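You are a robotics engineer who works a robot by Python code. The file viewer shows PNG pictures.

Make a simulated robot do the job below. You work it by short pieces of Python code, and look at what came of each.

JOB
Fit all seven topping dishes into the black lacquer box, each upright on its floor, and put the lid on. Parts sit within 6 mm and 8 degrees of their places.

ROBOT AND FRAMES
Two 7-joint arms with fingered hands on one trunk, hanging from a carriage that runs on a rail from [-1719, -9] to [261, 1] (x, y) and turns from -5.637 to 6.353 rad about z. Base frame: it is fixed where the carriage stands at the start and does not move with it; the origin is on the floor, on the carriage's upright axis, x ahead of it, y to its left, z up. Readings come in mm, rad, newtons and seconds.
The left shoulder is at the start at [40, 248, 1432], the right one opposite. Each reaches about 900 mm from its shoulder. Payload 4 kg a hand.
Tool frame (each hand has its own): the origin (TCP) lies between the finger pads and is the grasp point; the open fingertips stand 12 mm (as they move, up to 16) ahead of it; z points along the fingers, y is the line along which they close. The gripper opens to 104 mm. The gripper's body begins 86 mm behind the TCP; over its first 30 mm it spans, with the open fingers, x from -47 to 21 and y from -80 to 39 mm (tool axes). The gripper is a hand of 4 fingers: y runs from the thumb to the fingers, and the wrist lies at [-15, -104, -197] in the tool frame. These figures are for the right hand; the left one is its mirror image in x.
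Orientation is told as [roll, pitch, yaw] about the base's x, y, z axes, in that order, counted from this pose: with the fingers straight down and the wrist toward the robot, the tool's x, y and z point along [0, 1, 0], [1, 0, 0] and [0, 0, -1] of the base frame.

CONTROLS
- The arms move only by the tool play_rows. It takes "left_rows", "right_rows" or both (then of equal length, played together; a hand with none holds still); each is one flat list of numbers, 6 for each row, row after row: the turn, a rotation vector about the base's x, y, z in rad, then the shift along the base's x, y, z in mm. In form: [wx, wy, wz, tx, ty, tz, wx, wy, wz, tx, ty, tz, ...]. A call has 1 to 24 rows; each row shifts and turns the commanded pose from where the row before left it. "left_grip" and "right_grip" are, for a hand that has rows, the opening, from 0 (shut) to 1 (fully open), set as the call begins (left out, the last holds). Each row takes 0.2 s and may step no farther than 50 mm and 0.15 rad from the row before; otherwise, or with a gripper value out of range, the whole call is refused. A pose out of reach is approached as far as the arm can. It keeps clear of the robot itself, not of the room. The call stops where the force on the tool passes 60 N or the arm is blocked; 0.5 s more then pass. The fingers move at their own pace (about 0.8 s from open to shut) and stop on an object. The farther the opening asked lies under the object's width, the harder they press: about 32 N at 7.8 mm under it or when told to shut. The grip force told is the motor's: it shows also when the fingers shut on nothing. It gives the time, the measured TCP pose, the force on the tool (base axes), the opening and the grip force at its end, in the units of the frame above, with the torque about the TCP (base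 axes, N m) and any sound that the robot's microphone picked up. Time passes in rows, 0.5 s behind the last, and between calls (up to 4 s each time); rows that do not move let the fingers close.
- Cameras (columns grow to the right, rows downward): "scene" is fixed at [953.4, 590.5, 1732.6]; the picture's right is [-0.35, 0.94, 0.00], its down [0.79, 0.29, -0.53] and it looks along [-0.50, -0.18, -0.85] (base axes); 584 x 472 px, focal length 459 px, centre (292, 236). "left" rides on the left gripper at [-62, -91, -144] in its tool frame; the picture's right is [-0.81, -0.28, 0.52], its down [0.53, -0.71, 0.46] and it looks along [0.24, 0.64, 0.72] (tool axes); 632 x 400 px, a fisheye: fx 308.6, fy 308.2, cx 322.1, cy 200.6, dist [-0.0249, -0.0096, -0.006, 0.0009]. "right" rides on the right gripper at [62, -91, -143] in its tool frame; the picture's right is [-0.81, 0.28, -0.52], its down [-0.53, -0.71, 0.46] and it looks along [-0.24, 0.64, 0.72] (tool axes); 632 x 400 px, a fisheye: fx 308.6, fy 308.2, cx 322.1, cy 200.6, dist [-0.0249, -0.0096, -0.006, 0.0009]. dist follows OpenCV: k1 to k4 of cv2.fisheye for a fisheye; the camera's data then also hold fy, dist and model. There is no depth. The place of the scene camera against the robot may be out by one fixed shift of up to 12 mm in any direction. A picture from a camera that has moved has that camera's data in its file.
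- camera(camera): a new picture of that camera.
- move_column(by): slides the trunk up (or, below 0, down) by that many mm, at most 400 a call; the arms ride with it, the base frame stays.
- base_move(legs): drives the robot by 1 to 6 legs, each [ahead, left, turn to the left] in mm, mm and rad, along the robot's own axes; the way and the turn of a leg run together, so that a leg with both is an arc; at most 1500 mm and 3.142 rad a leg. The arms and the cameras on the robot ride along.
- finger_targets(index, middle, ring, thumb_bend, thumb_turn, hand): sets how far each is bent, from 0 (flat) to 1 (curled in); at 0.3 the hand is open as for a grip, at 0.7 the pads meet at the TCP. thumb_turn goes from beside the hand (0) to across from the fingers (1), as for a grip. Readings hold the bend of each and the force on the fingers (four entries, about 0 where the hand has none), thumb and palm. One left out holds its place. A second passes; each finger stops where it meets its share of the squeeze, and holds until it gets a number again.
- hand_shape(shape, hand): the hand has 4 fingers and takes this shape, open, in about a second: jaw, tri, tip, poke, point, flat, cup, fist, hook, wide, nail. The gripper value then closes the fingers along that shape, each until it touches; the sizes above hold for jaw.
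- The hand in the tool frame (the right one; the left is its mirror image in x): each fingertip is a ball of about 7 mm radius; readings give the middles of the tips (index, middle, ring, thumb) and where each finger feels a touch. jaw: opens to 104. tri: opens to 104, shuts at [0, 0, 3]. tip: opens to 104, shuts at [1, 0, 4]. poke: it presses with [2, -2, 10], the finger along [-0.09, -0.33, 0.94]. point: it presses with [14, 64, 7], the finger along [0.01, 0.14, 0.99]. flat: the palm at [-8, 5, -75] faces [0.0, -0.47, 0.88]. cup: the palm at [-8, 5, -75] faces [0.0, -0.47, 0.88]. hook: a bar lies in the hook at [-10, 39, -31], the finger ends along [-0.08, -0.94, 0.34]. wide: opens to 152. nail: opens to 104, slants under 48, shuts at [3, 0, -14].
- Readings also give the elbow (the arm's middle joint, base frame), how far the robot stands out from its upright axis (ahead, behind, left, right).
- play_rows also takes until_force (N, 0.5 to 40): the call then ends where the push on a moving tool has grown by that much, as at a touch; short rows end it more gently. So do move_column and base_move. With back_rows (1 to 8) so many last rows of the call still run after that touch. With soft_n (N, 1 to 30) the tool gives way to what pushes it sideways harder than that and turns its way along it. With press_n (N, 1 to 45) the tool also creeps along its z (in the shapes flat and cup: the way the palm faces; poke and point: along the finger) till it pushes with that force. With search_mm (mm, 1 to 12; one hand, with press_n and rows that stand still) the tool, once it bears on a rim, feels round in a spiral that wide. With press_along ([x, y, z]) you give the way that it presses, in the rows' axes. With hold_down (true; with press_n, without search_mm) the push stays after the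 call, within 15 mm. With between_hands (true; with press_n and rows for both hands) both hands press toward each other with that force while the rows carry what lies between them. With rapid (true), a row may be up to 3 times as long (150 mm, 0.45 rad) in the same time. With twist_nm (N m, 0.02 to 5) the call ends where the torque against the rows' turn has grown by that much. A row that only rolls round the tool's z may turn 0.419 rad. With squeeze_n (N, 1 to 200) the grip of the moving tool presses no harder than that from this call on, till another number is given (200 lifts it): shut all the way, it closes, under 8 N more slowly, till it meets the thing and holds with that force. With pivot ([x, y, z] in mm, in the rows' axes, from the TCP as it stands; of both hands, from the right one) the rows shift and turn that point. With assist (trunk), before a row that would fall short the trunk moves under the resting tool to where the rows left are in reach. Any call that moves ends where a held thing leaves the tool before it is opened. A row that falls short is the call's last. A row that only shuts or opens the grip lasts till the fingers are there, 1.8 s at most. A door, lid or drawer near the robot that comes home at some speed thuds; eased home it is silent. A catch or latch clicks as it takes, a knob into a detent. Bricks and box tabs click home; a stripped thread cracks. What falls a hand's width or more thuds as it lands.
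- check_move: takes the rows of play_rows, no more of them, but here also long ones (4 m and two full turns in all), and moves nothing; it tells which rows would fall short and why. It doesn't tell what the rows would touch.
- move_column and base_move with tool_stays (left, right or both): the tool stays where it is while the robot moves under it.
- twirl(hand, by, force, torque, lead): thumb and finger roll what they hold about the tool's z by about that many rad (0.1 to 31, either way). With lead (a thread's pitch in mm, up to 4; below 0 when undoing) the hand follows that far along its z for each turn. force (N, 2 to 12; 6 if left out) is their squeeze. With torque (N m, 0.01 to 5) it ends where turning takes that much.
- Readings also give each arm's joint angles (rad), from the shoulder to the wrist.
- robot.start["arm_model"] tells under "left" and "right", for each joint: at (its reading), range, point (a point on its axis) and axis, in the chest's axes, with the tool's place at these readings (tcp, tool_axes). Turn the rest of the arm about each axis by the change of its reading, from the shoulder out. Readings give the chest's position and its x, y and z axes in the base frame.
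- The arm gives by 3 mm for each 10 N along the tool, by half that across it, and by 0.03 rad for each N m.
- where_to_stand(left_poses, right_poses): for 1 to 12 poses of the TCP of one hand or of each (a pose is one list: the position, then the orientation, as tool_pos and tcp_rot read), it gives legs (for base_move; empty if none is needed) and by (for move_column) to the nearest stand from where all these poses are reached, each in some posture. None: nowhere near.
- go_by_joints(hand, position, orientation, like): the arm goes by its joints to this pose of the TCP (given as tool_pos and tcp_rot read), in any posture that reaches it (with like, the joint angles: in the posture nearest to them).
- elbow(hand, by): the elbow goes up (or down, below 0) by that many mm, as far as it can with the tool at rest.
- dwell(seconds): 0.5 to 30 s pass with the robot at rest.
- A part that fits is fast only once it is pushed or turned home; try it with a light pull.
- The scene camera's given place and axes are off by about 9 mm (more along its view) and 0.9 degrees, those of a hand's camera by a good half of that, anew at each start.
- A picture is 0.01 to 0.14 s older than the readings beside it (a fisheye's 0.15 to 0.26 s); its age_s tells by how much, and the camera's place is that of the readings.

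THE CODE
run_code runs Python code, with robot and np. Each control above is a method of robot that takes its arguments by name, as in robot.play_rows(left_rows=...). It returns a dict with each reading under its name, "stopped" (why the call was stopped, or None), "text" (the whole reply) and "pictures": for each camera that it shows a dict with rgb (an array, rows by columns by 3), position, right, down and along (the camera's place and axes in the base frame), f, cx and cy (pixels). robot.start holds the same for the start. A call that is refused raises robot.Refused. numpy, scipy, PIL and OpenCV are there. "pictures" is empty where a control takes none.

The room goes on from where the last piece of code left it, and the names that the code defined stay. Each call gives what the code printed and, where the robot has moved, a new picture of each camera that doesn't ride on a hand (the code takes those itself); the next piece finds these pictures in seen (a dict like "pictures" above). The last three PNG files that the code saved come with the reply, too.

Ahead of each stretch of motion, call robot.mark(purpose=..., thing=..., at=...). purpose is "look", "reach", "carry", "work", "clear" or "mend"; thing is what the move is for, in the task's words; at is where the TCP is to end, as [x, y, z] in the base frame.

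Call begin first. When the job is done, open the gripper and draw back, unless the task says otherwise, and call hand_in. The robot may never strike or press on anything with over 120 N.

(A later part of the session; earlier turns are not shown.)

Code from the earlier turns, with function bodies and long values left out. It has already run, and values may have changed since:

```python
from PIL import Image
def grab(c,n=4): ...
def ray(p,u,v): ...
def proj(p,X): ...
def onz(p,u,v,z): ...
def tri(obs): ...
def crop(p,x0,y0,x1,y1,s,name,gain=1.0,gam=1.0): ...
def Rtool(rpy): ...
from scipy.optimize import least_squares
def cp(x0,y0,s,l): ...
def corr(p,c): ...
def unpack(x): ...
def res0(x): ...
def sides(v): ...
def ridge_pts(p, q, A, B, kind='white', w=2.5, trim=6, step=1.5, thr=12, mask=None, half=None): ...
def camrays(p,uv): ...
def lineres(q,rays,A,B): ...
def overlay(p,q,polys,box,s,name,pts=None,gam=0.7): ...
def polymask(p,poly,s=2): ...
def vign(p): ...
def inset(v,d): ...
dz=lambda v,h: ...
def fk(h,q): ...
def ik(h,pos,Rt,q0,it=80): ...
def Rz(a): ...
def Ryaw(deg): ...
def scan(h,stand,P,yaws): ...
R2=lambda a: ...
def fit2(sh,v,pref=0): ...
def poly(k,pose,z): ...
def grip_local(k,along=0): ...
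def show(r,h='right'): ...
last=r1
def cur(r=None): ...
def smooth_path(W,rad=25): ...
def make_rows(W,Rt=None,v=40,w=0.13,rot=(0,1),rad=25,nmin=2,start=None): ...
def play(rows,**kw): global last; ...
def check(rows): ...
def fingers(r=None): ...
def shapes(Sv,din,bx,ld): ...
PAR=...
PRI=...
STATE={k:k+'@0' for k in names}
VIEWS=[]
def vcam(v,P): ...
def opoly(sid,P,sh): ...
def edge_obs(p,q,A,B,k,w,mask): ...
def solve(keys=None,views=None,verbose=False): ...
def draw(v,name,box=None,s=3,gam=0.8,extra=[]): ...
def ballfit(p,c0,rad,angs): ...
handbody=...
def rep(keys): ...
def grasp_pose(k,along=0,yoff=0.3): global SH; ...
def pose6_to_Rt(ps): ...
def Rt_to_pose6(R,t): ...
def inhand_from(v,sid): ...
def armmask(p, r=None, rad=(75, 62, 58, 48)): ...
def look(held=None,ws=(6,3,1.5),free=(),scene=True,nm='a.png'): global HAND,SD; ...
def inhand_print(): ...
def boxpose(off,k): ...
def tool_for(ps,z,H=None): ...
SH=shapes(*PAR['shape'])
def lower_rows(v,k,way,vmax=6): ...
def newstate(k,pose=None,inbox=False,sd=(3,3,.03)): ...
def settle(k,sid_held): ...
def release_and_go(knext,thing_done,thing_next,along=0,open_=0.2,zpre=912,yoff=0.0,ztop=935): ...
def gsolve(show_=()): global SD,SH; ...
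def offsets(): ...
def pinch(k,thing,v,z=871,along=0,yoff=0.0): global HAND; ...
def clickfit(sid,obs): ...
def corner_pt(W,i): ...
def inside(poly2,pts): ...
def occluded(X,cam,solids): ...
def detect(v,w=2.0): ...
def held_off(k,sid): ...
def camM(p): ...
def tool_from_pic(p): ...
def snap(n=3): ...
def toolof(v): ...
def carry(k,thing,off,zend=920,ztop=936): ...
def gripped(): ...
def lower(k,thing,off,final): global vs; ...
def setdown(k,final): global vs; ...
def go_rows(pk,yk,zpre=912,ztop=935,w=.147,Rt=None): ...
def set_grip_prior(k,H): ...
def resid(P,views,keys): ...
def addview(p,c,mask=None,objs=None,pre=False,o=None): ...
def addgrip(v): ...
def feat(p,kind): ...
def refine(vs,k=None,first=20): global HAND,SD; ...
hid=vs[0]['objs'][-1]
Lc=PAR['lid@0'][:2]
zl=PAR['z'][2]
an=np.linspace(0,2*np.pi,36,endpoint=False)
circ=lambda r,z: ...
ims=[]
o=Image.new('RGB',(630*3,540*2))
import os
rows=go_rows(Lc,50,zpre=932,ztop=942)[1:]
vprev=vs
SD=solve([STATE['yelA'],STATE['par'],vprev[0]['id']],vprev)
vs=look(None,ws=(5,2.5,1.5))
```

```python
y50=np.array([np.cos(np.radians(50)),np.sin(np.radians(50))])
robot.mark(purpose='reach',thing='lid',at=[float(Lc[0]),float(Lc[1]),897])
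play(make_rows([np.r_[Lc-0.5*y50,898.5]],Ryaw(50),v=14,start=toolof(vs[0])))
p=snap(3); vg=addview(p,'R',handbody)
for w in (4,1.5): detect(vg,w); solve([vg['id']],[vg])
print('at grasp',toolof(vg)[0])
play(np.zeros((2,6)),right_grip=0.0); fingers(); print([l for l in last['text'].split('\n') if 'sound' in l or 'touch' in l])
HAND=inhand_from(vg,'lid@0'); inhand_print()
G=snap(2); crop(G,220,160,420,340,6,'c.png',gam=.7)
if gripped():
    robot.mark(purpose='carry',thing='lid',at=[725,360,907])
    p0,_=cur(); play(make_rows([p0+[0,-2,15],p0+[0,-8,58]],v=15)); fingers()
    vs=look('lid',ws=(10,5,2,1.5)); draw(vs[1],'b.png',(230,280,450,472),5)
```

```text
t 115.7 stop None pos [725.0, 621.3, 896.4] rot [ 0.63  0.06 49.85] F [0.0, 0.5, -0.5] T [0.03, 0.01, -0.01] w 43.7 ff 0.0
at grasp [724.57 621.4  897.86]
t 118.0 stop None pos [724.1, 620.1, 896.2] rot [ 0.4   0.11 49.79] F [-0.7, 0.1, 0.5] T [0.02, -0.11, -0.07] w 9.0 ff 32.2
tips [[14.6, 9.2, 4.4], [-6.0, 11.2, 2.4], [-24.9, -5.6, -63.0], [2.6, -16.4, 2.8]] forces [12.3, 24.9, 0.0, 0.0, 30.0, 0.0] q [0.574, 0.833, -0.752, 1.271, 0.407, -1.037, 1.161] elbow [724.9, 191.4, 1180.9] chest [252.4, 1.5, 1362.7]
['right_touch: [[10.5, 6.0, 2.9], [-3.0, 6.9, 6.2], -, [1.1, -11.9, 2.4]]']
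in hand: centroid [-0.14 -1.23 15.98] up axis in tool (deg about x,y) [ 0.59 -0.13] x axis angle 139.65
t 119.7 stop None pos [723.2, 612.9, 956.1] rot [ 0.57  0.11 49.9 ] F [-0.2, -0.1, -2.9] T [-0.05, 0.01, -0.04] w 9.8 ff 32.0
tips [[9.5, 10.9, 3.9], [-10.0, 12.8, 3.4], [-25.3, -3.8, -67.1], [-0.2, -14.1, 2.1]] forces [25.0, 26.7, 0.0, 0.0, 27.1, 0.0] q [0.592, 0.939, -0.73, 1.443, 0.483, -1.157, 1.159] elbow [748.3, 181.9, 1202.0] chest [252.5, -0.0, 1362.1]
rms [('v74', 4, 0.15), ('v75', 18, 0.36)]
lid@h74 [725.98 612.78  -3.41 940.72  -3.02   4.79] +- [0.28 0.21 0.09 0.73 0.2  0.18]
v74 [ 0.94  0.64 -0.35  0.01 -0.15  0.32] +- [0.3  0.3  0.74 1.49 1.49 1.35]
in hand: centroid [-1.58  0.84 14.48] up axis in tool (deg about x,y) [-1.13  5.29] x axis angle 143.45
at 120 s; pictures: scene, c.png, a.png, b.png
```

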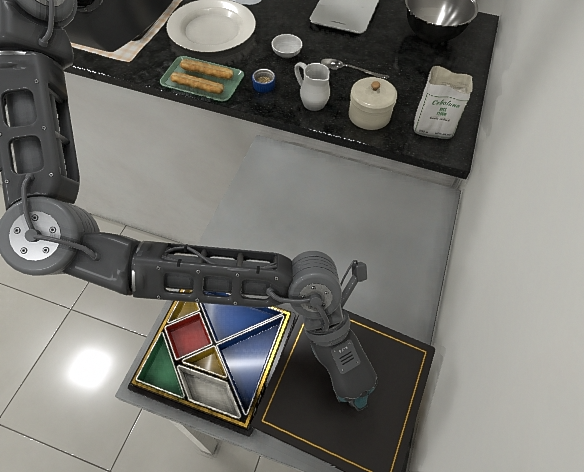

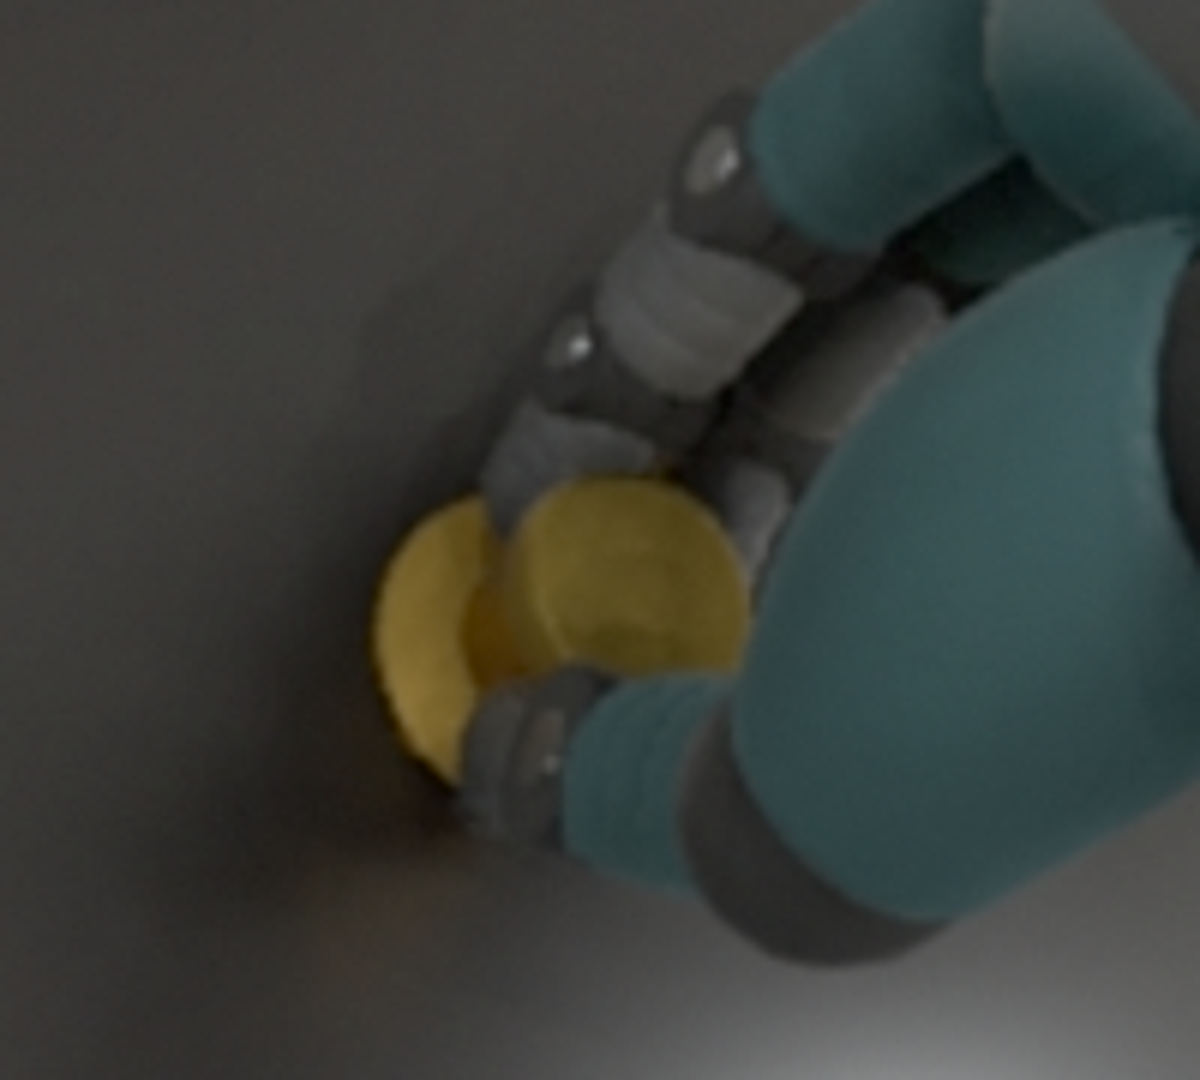

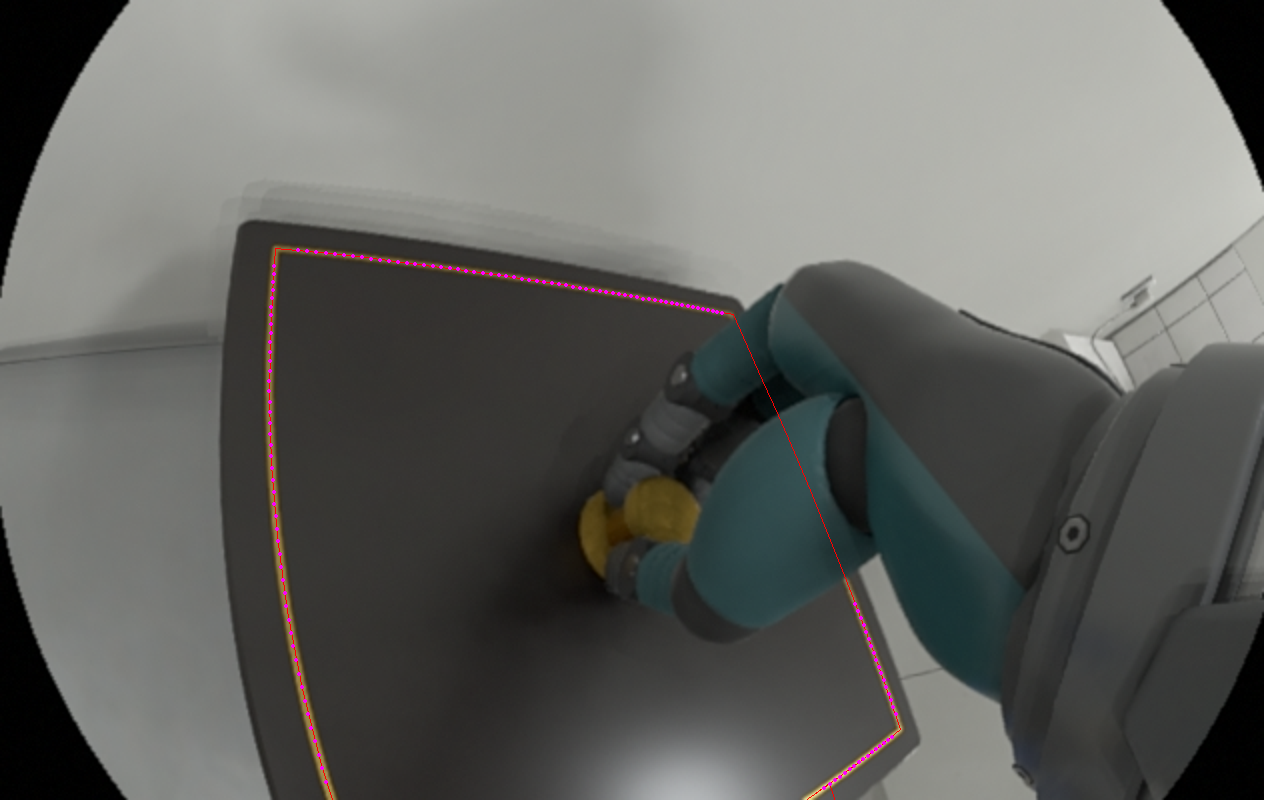

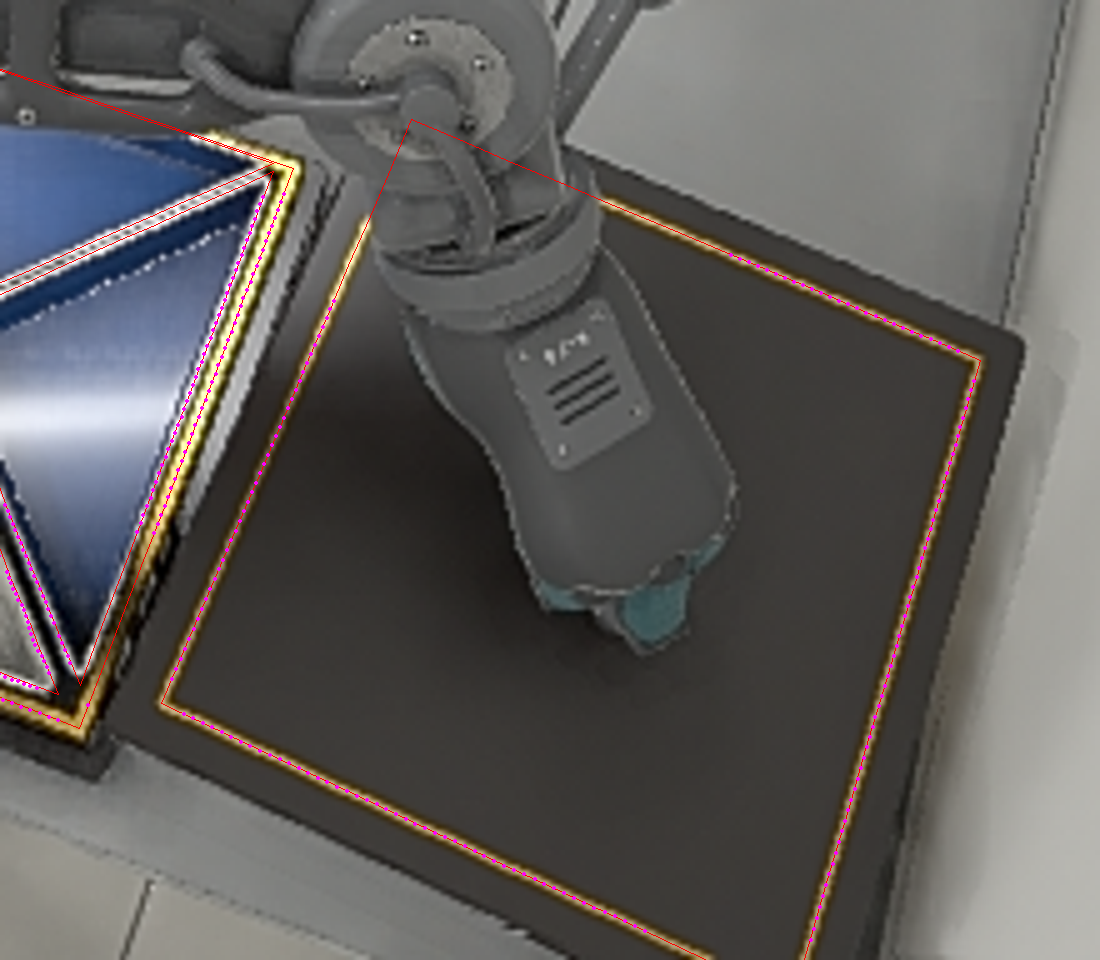

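```python
B=PAR[STATE['box']].copy(); print(B)
pt,Rt=tool_for(B,930); p0,_=cur()
rows=make_rows([np.r_[(p0[:2]+pt[:2])/2,p0[2]+10],pt],Rt,rot=(0.05,.7),rad=120,v=30,w=.06,start=toolof(vs[0])); t=check(rows)
def lid_off():
    ps=PAR[vs[0]['objs'][-1]]; print('lid offset',ps[:2]-B[:2],'deg',round(np.degrees(ps[2]-B[2]),2),'z',round(ps[3],1),'tilt',np.degrees(ps[4:]))
if 'every row' in t:
    robot.mark(purpose='carry',thing='lid',at=[float(pt[0]),float(pt[1]),907])
    play(rows); fingers()
    vs=look('lid',ws=(10,5,2,1.5)); lid_off(); draw(vs[1],'b.png',(90,240,330,460),5)
```

```text
[724.88 360.07   0.  ]
check: 11 every row is in reach
right fingertips at the last pose, as now bent (base frame): [[720.0, 374.0, 942.0], [738.0, 364.0, 942.0], [735.0, 337.0, 1011.0], [714.0, 348.0, 941.0]]
t 122.3 stop None pos [720.8, 358.8, 944.7] rot [-1.15 -5.27 53.86] F [0.0, -0.4, -3.8] T [0.02, 0.0, -0.03] w 9.8 ff 32.2
tips [[9.9, 8.8, 2.8], [-9.0, 12.5, 4.7], [-25.3, -3.8, -67.1], [-2.0, -15.0, 2.2]] forces [16.8, 25.6, 0.1, 0.0, 30.3, 0.0] q [-0.031, 1.712, -0.843, 2.25, 0.126, -0.998, 2.054] elbow [824.9, 64.9, 1383.7] chest [252.5, 0.1, 1362.1]
rms [('v76', 4, 2.31), ('v77', 4, 2.11)]
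lid@h76 [725.34 357.58  -0.6  932.58   1.93   1.  ] +- [0.34 0.34 0.13 0.77 0.21 0.21]
v76 [-0.48  2.68 -2.4   0.39  0.01  1.4 ] +- [0.37 0.45 0.79 1.48 1.49 1.48]
in hand: centroid [-5.43 -2.45 11.33] up axis in tool (deg about x,y) [-3.17  4.29] x axis angle 144.59
lid offset [ 0.47 -2.49] deg -0.86 z 932.6 tilt [1.93 1.  ]
at 122 s; pictures: scene, a.png, b.png
```

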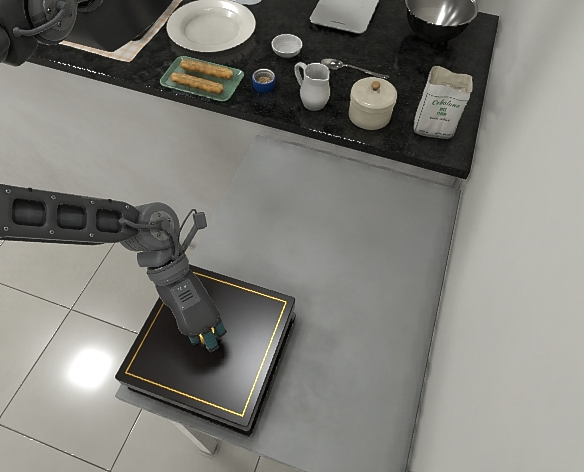

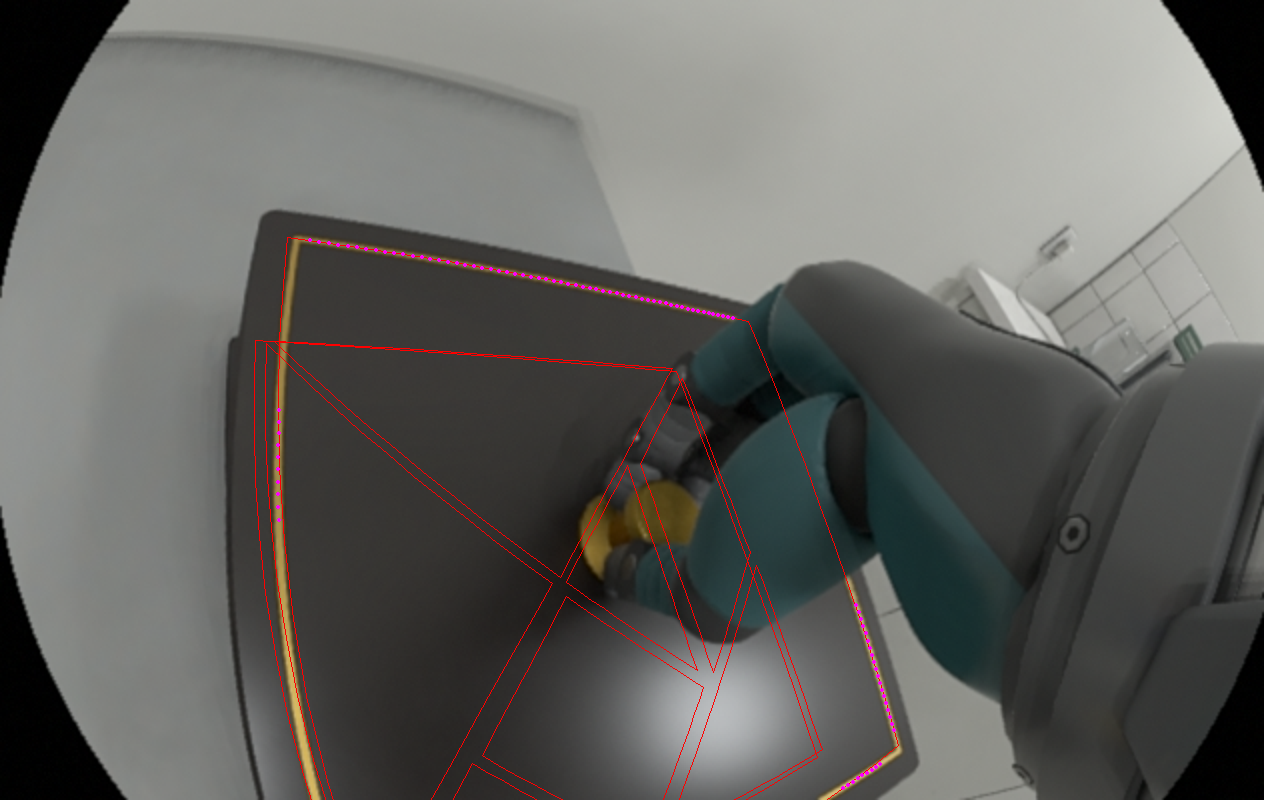

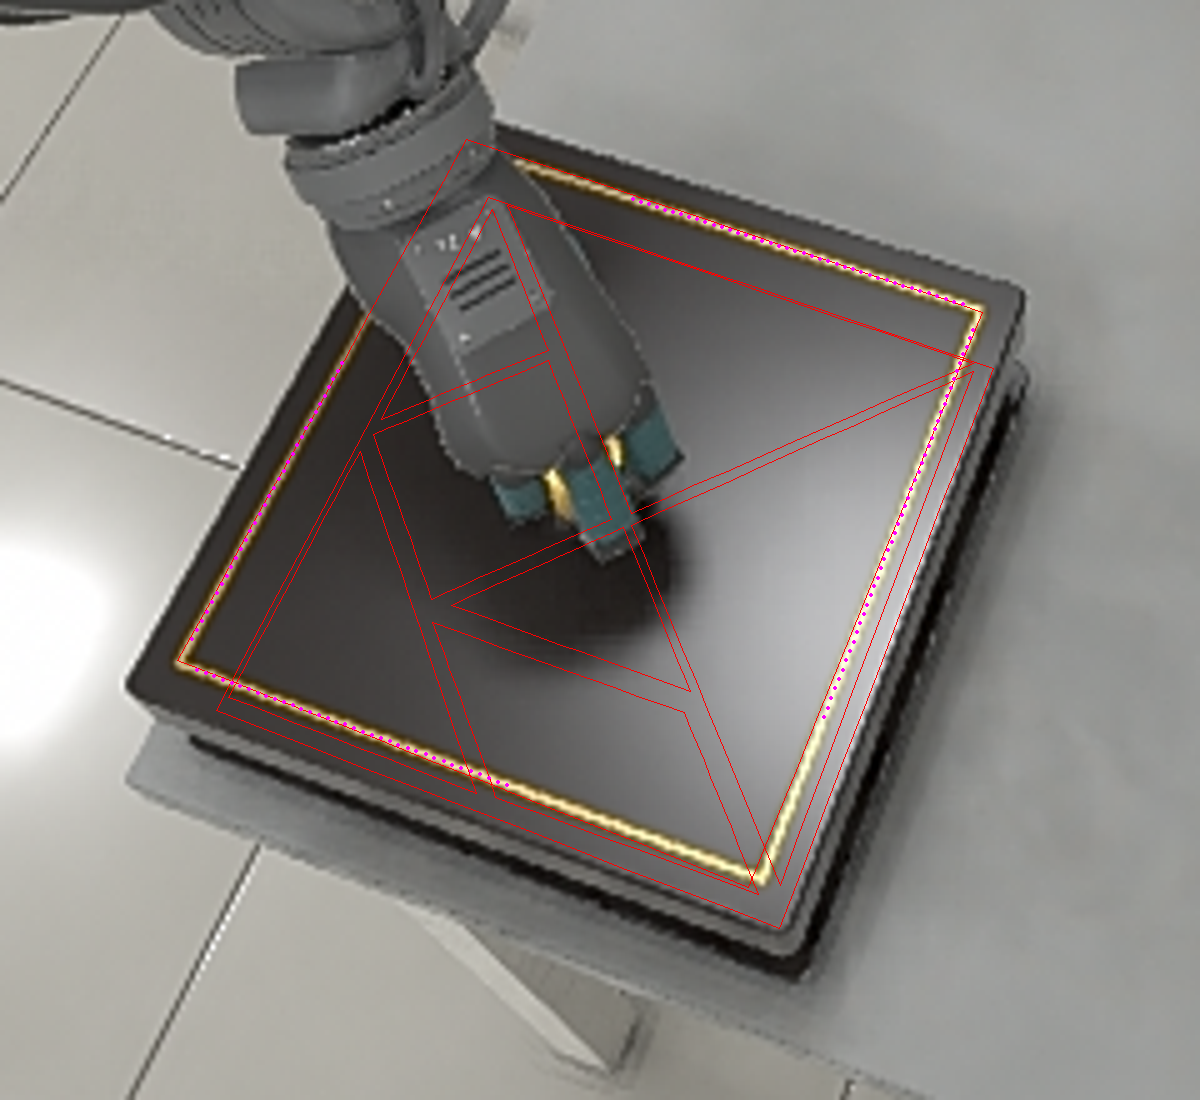

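```python
def relid(vs,ws=(14,8,4,2,1.5)):
    global SD,HAND
    sid=vs[0]['objs'][-1]
    for v in vs: v['objs']=[sid]
    PRI[sid]=(PAR[sid].copy(),np.array([10,10,.2,10,.2,.2]))
    for w in ws:
        detect(vs[0],w); detect(vs[1],max(1.5,w/3)); SD=solve([sid,vs[0]['id']],vs)
    SD=solve([sid,vs[0]['id']],vs,verbose=True); rep([sid,vs[0]['id']]); HAND=inhand_from(vs[0],sid); inhand_print(); lid_off()
    draw(vs[0],'a.png',s=2); draw(vs[1],'b.png',(90,240,330,460),5)
relid(vs)
p=snap(3); print('change',np.abs(p['img']-vs[0]['p']['img'])[100:400,100:300].mean())
overlay(p,vcam(vs[0],PAR),[(opoly(vs[0]['objs'][-1],PAR,SH),'red')],(0,0,632,400),2,'c.png');
```

```text
rms [('v76', 4, 2.62), ('v77', 4, 2.11)]
lid@h76 [725.53 357.49  -0.68 932.69   2.15   0.95] +- [0.34 0.34 0.13 0.79 0.21 0.21]
v76 [-1.06  2.75 -2.04  0.42  0.07  1.33] +- [0.38 0.46 0.81 1.49 1.49 1.48]
in hand: centroid [-6.14 -2.15 11.63] up axis in tool (deg about x,y) [-3.25  4.09] x axis angle 144.67
lid offset [ 0.65 -2.58] deg -0.94 z 932.7 tilt [2.15 0.95]
change 0.5295981481481482
at 122 s; pictures: a.png, b.png, c.png
```

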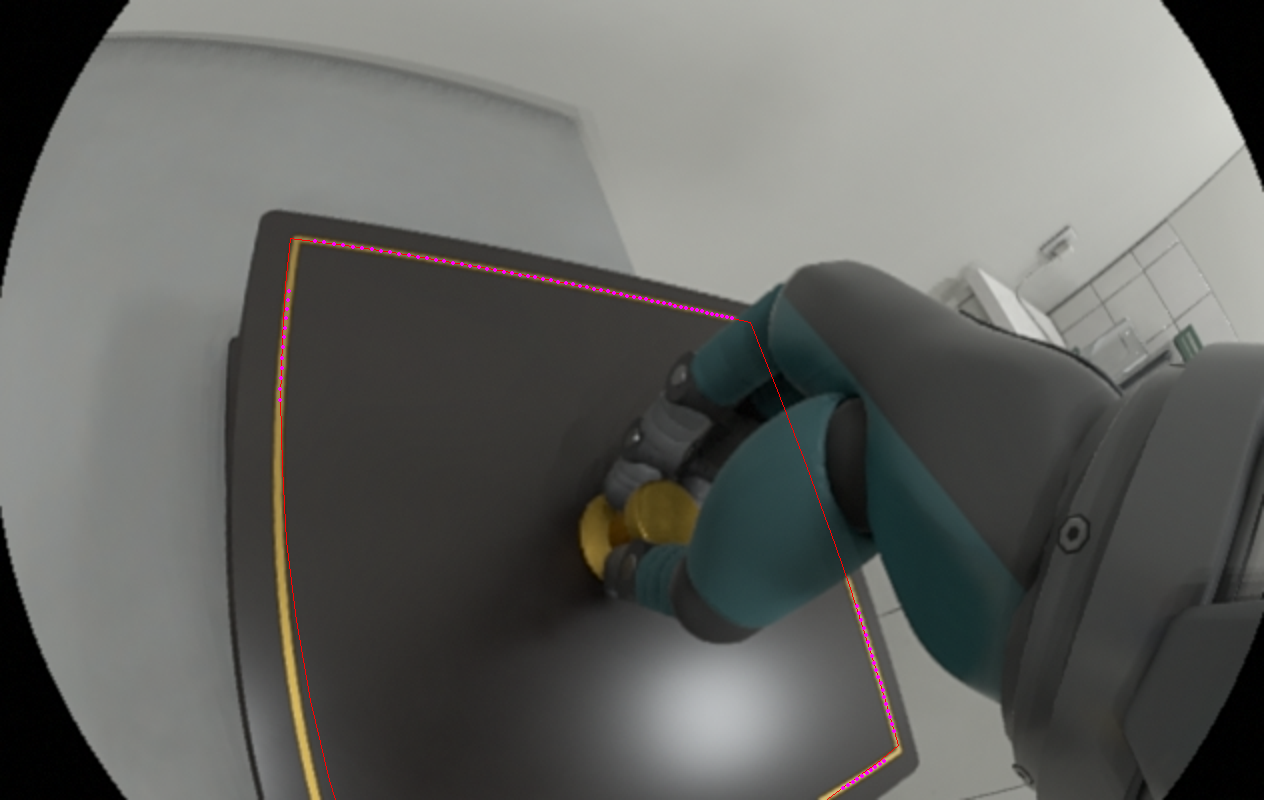

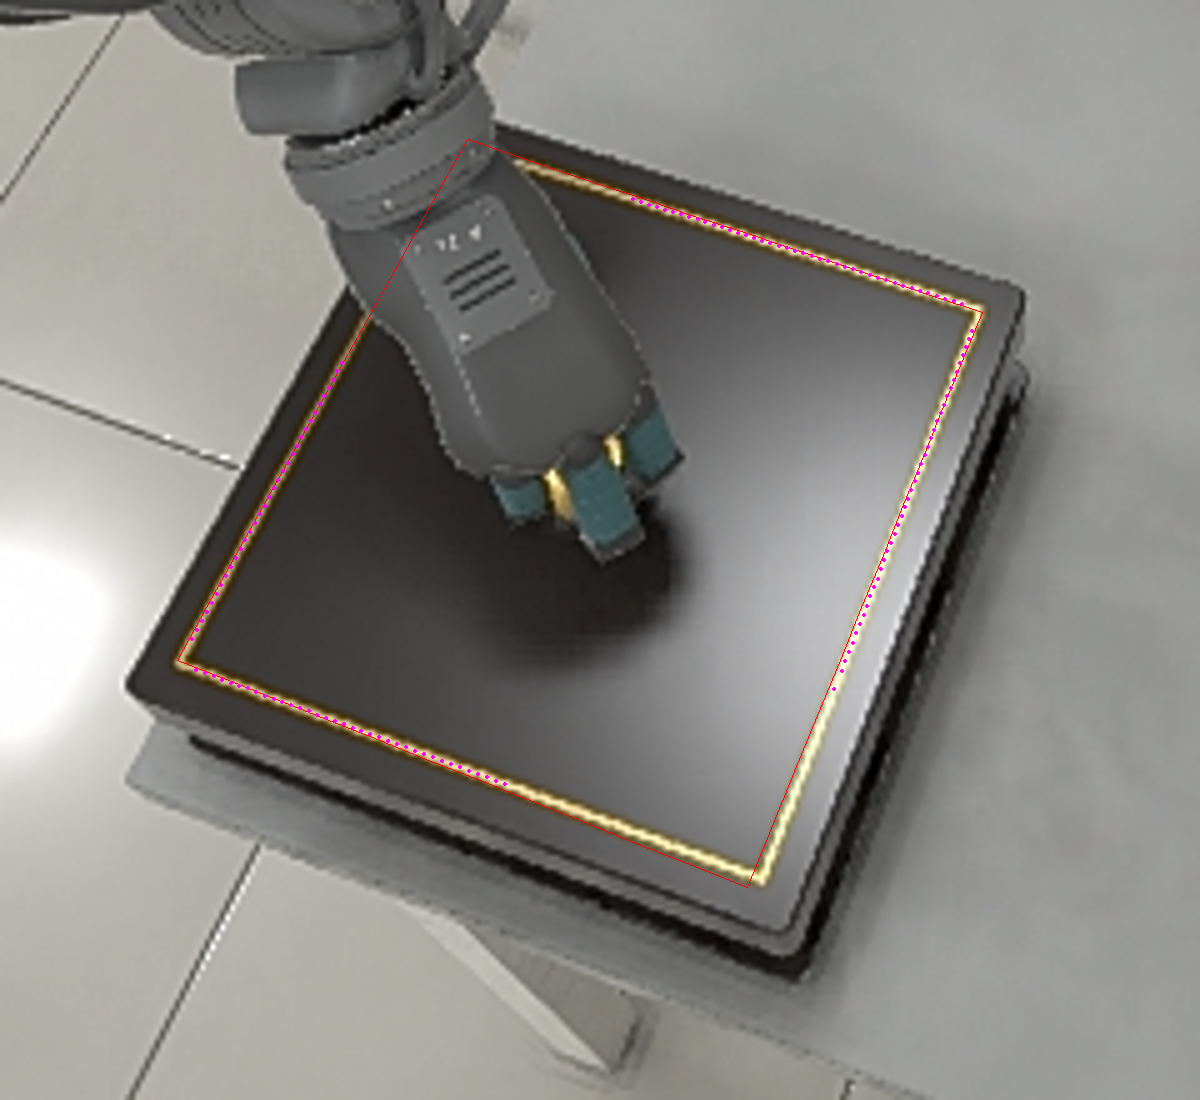

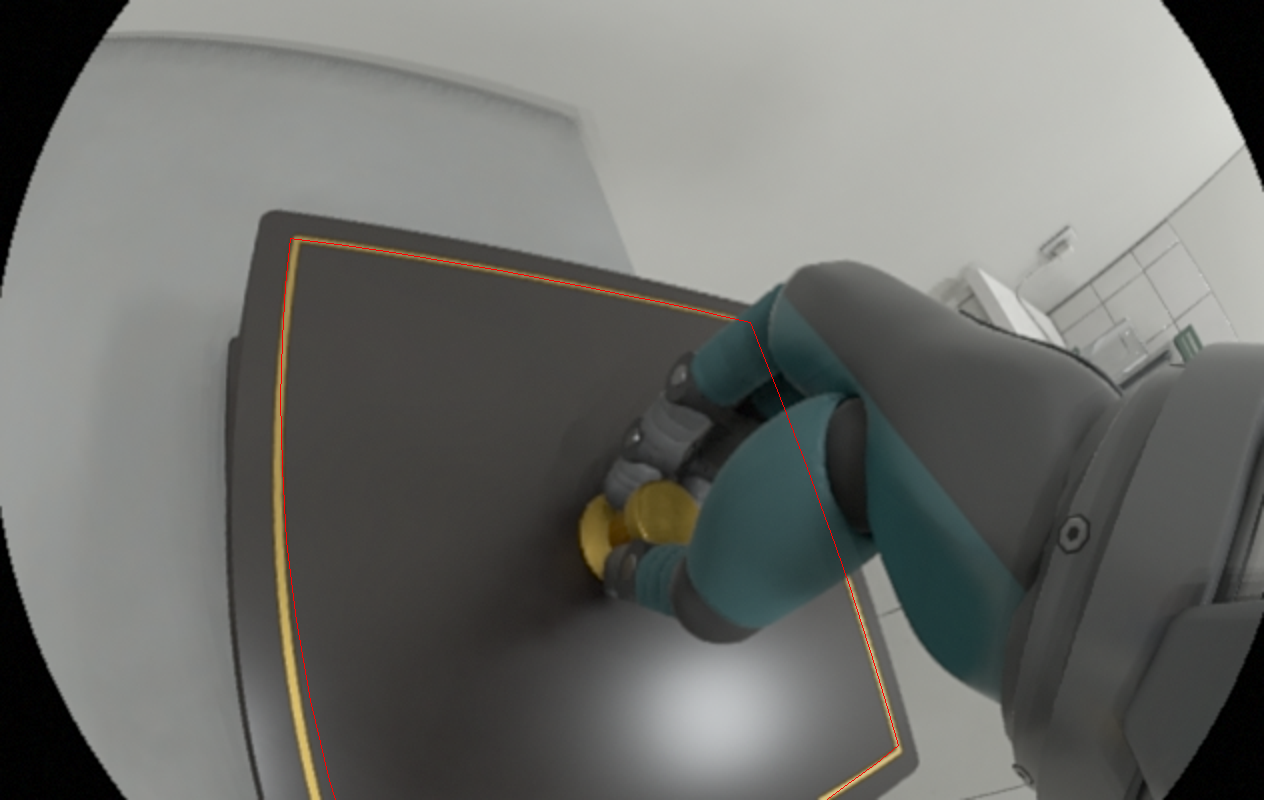

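```python
sid=vs[0]['objs'][-1]; xb=PAR[sid].copy()
def lidfit(views,x0,pr=None):
    def f(x):
        P=dict(PAR); P[sid]=x; P[vs[0]['id']]=np.zeros(6); return np.r_[resid(P,views,[]),(x-x0)/np.array([30,30,1,30,1,1])]
    s_=least_squares(f,x0,x_scale=[1,1,.01,1,.01,.01]); x=s_.x; print(x[:2],x[3],np.degrees(x[[2,4,5]]),'res',s_.fun[:-6]); return x
print([(o['i'],o['n']) for o in vs[0]['obs']],[(o['i'],o['n']) for o in vs[1]['obs']])
xa=lidfit([vs[0]],xb); xs=lidfit([vs[1]],xb); xj=lidfit(vs,xb)
print(opoly(sid,PAR,SH),sides(opoly(sid,PAR,SH)))
print(vs[0]['p']['tool'][0],vs[0]['p']['read'][0],PRI[vs[0]['id']],vs[0].get('grip'))
```

```text
[(0, 10), (1, 19), (2, 58), (3, 12)] [(0, 33), (1, 36), (2, 41), (3, 41)]
[724.99 358.83] 932.345176085039 [-3.29  1.11 -1.52] res [ 0.03  0.03  0.17 -0.25  0.09 -0.02 -0.06  0.02]
[724.31 358.08] 931.481292716288 [ 0.79  0.67 -1.06] res [ 0.04 -0.03 -0.06  0.05  0.    0.01  0.04 -0.05]
[726.24 356.81] 933.8752993129458 [-1.49  1.48  0.37] res [ 2.37  5.61 -1.22  0.9  -0.01 -0.96 -3.98  1.17 -3.39 -8.15  2.33 -4.65  5.68 -2.17  5.17 -1.49]
[[617.39 251.94 930.53]
 [831.06 249.48 926.89]
 [833.66 463.04 934.85]
 [619.99 465.5  938.49]] [213.72 213.72 213.72 213.72]
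[722.07 359.38 946.37] [720.8 358.8 944.7] (array([-0.64, -0.29, -0.84,  0.  ,  0.  ,  0.  ]), array([1. , 1. , 1. , 1.5, 1.5, 1.5])) None
at 122 s; pictures: none, as the robot has not moved
```

```python
last=robot.dwell(seconds=1.0); show(last); fingers()
def looklid():
    global vs,sid,HAND,SD
    p=snap(2); ps_=grab('scene',3); sid='lid@h%d'%len(VIEWS); pos,Rc=p['tool']
    PAR[sid]=Rt_to_pose6(Rc@HAND[0],pos+Rc@HAND[1]); PRI[sid]=(PAR[sid].copy(),np.array([10,10,.2,10,.2,.2]))
    vs=[addview(p,'R',handbody,[sid]),addview(ps_,'S',armmask(ps_),[sid])]; x0=PAR[sid].copy(); out=[]
    for v,ws in ((vs[0],(20,10,4,2)),(vs[1],(8,4,2,1.5))):
        PAR[sid]=x0.copy()
        for w in ws: detect(v,w); SD=solve([sid],[v])
        x=PAR[sid]; print(v['c'],'age',v['p']['age_s'],[o['n'] for o in v['obs']],x[:2]-B[:2],round(x[3],1),np.degrees(x[[2,4,5]]-[B[2],0,0]))
    SD=solve([sid,vs[0]['id']],vs,verbose=True); HAND=inhand_from(vs[0],sid); inhand_print(); lid_off()
    draw(vs[0],'a.png',s=2); draw(vs[1],'b.png',(90,240,330,460),5)
looklid()
```

```text
t 123.3 stop None pos [721.0, 358.8, 944.6] rot [-1.26 -5.1  53.86] F [-0.1, 1.2, -3.1] T [-0.04, -0.02, 0.01] w 7.2 ff 32.0
tips [[12.0, 2.7, 1.0], [-6.5, 13.8, 5.1], [-25.3, -3.8, -67.1], [-4.2, -13.3, 2.4]] forces [17.2, 22.8, 0.0, 0.1, 28.0, 0.0] q [-0.031, 1.712, -0.843, 2.248, 0.127, -0.998, 2.053] elbow [824.9, 64.9, 1383.7] chest [252.5, 0.1, 1362.1]
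R age 0.201 [8, 27, 46] [  1.98 -21.35] 942.3 [18.07 55.98 -8.04]
S age 0.097 [48, 60, 60, 28] [-0.96 -1.57] 931.2 [21.37  2.08  5.53]
rms [('v78', 3, 16.66), ('v79', 4, 4.01)]
in hand: centroid [-1.76 -2.28 16.5 ] up axis in tool (deg about x,y) [-6.01  3.17] x axis angle 120.88
lid offset [-1.61 -2.87] deg 22.6 z 929.7 tilt [4.41 2.62]
at 123 s; pictures: scene, a.png, b.png
```

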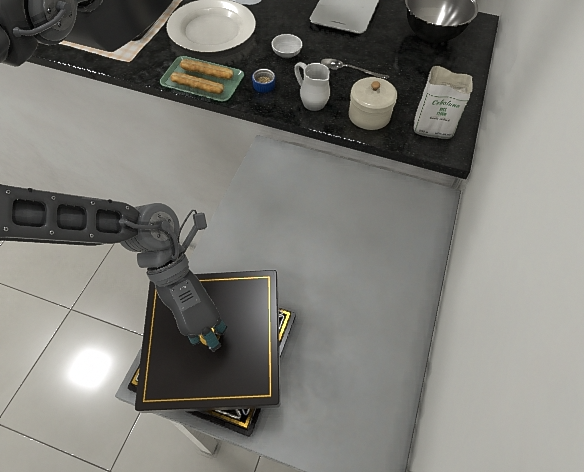

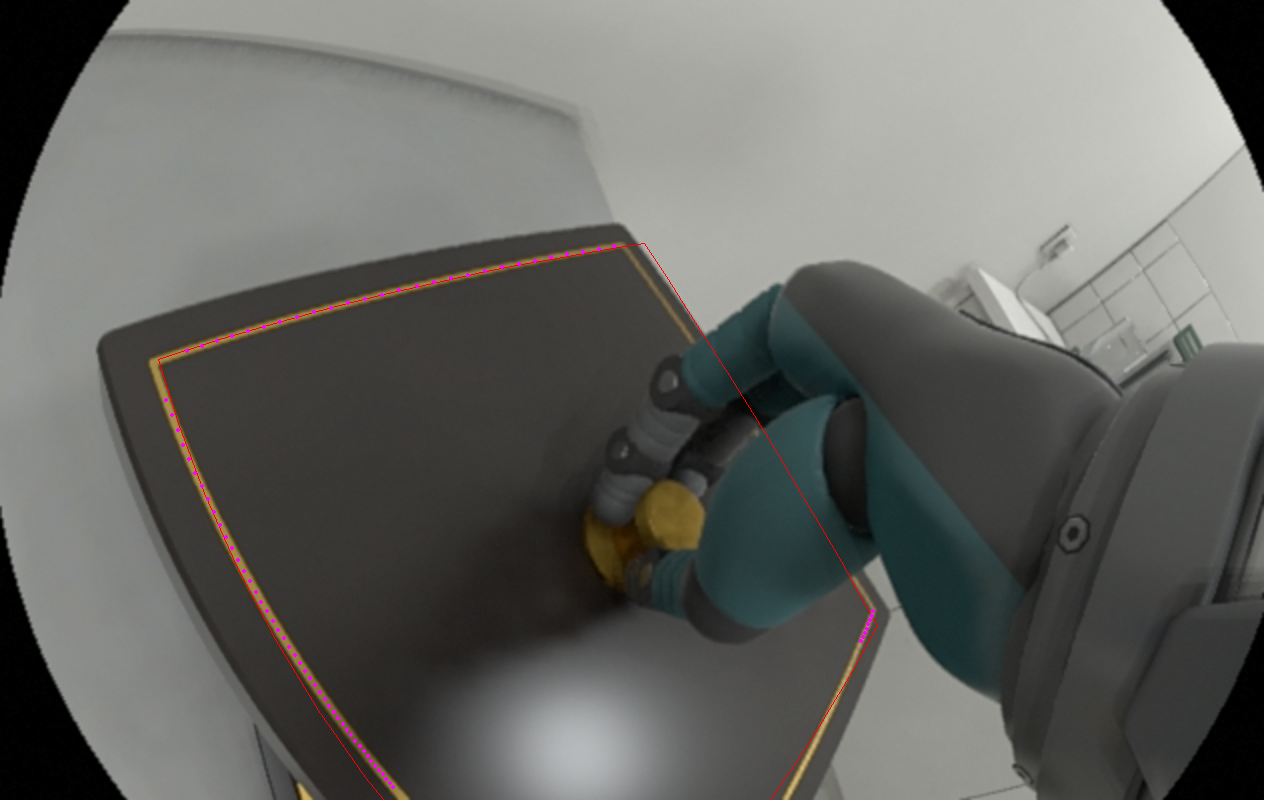

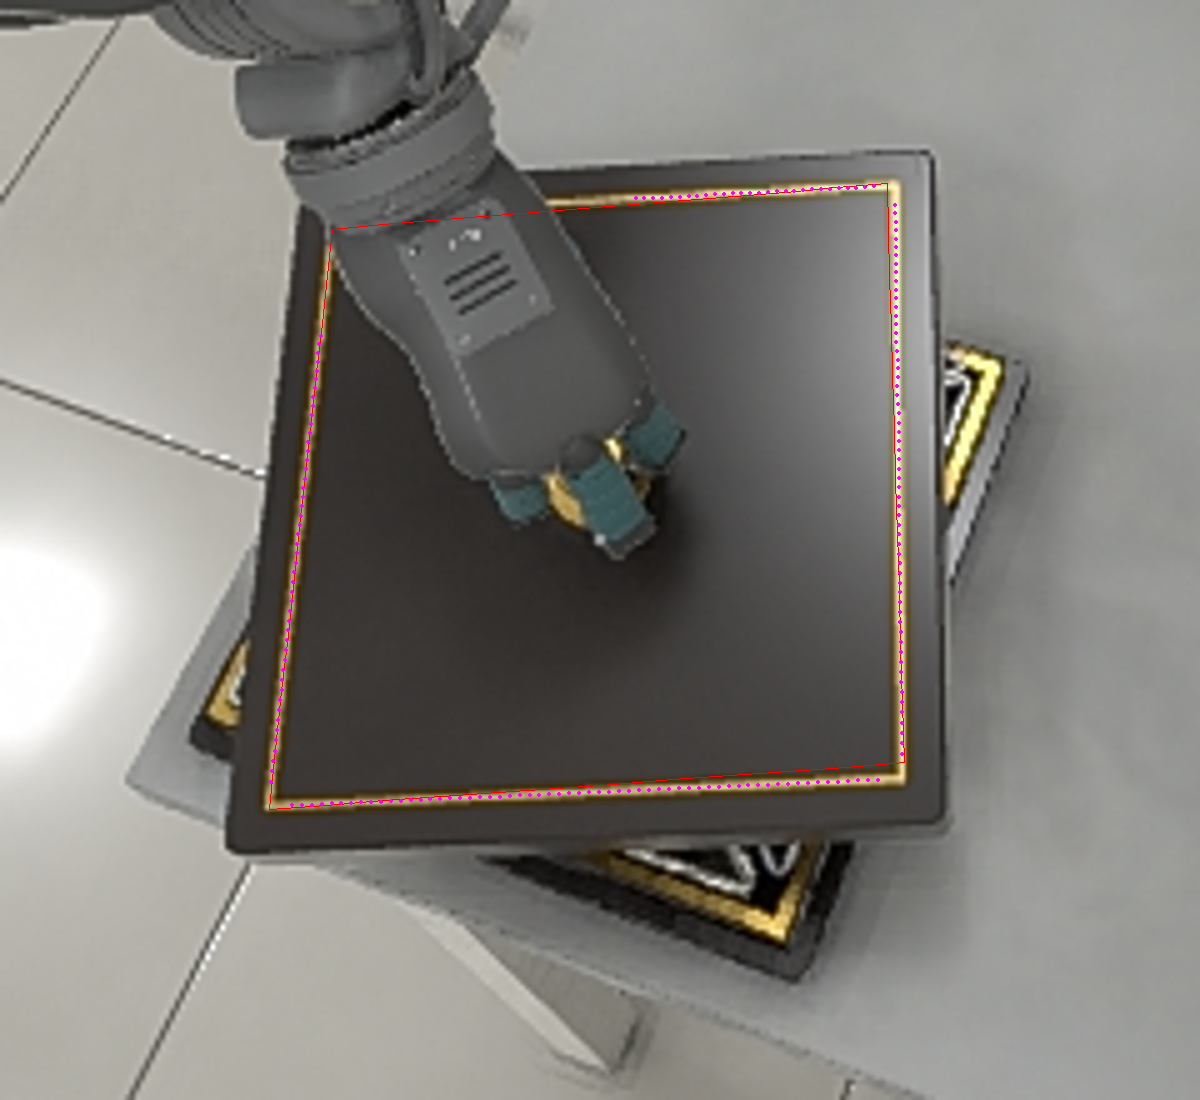

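```python
PAR[vs[0]['id']]=np.zeros(6)
PAR[sid]=np.array([B[0]-1,B[1]-1.6,B[2]+np.radians(21.4),931,np.radians(2),np.radians(5)]); PRI[sid]=(PAR[sid].copy(),np.array([10,10,.2,10,.2,.2])); x0=PAR[sid].copy()
for v,ws in ((vs[0],(14,8,4,2)),(vs[1],(4,2,1.5))):
    PAR[sid]=x0.copy()
    for w in ws: detect(v,w); SD=solve([sid],[v])
    x=PAR[sid]; print(v['c'],'age',v['p']['age_s'],[o['n'] for o in v['obs']],x[:2]-B[:2],round(x[3],1),np.degrees(x[[2,4,5]]-[B[2],0,0]),resid(PAR,[v],[]))
    if v is vs[0]: draw(v,'a.png',s=2); HAND=inhand_from(v,sid); inhand_print()
print(last['text'])
crop(vs[0]['p'],270,190,390,310,9,'b.png',gam=.6);
```

```text
R age 0.201 [33, 16, 60, 33] [ 0.12 -1.07] 932.6 [25.51  0.94  5.48] [ 0.3  -0.21 -0.16 -0.09  0.45 -0.22 -0.52  0.42]
in hand: centroid [-2.24 -0.03 13.75] up axis in tool (deg about x,y) [-6.25  7.67] x axis angle 118.0
S age 0.097 [48, 60, 60, 28] [-1.01 -1.61] 931.0 [21.38  2.02  5.56] [-0.06  0.04 -0.06  0.07  0.07 -0.09  0.03 -0.02]
time_s: 123.3
left_tool_pos: [-189.6, 289.7, 1071.4]
left_tcp_rot: [0.0, -0.001, 1.577]
left_ft_force: [1.0, -0.3, 0.2]
left_mean force: [-0.17, 0.03, -0.06]
left_wrist_torque: [0.02, -0.02, 0.01]
left_gripper_width: 103.7
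left_finger_force: 0.0
left_shape: jaw
left_bend: [0.3, 0.3, 0.3, 0.3, 0.97]
left_finger forces: [0.0, 0.0, 0.0, 0.1, 0.1, 0.1]
left_fingertips: [[-5.7, 57.9, 2.9], [11.1, 59.1, 4.5], [27.9, 60.3, 0.1], [-0.3, -59.0, 2.7]]
left_joint angles: [-0.827, 0.504, 0.88, 2.512, 0.983, -1.283, -0.007]
left_elbow: [-173.5, -148.9, 1163.5]
right_tool_pos: [721.0, 358.8, 944.6]
right_tcp_rot: [-0.022, -0.089, 0.94]
right_ft_force: [-0.1, 1.2, -3.1]
right_mean force: [-0.06, -0.12, -3.52]
right_wrist_torque: [-0.04, -0.02, 0.01]
right_gripper_width: 7.2
right_finger_force: 32.0
right_shape: tri
right_bend: [0.71, 0.64, 1.0, 0.63, 1.0]
right_finger forces: [17.2, 22.8, 0.0, 0.1, 28.0, 0.0]
right_fingertips: [[12.0, 2.7, 1.0], [-6.5, 13.8, 5.1], [-25.3, -3.8, -67.1], [-4.2, -13.3, 2.4]]
right_touch: [[8.6, 2.7, 0.7], [-6.1, 10.9, 3.6], -, [-3.0, -10.5, 2.9]]
right_joint angles: [-0.031, 1.712, -0.843, 2.248, 0.127, -0.998, 2.053]
right_elbow: [824.9, 64.9, 1383.7]
trunk travel left (down, up): [-482.0, 281.0]
robot x, y, heading: [249.8, 5.3, 1.58]
stands out: [394.0, 223.0, 517.0, 645.0]
chest position: [252.5, 0.1, 1362.1]
chest axes: [[-0.01, 0.9999, -0.0001], [-0.9999, -0.01, 0.0002], [0.0002, 0.0001, 1.0]]
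at 123 s; pictures: a.png, b.png
```

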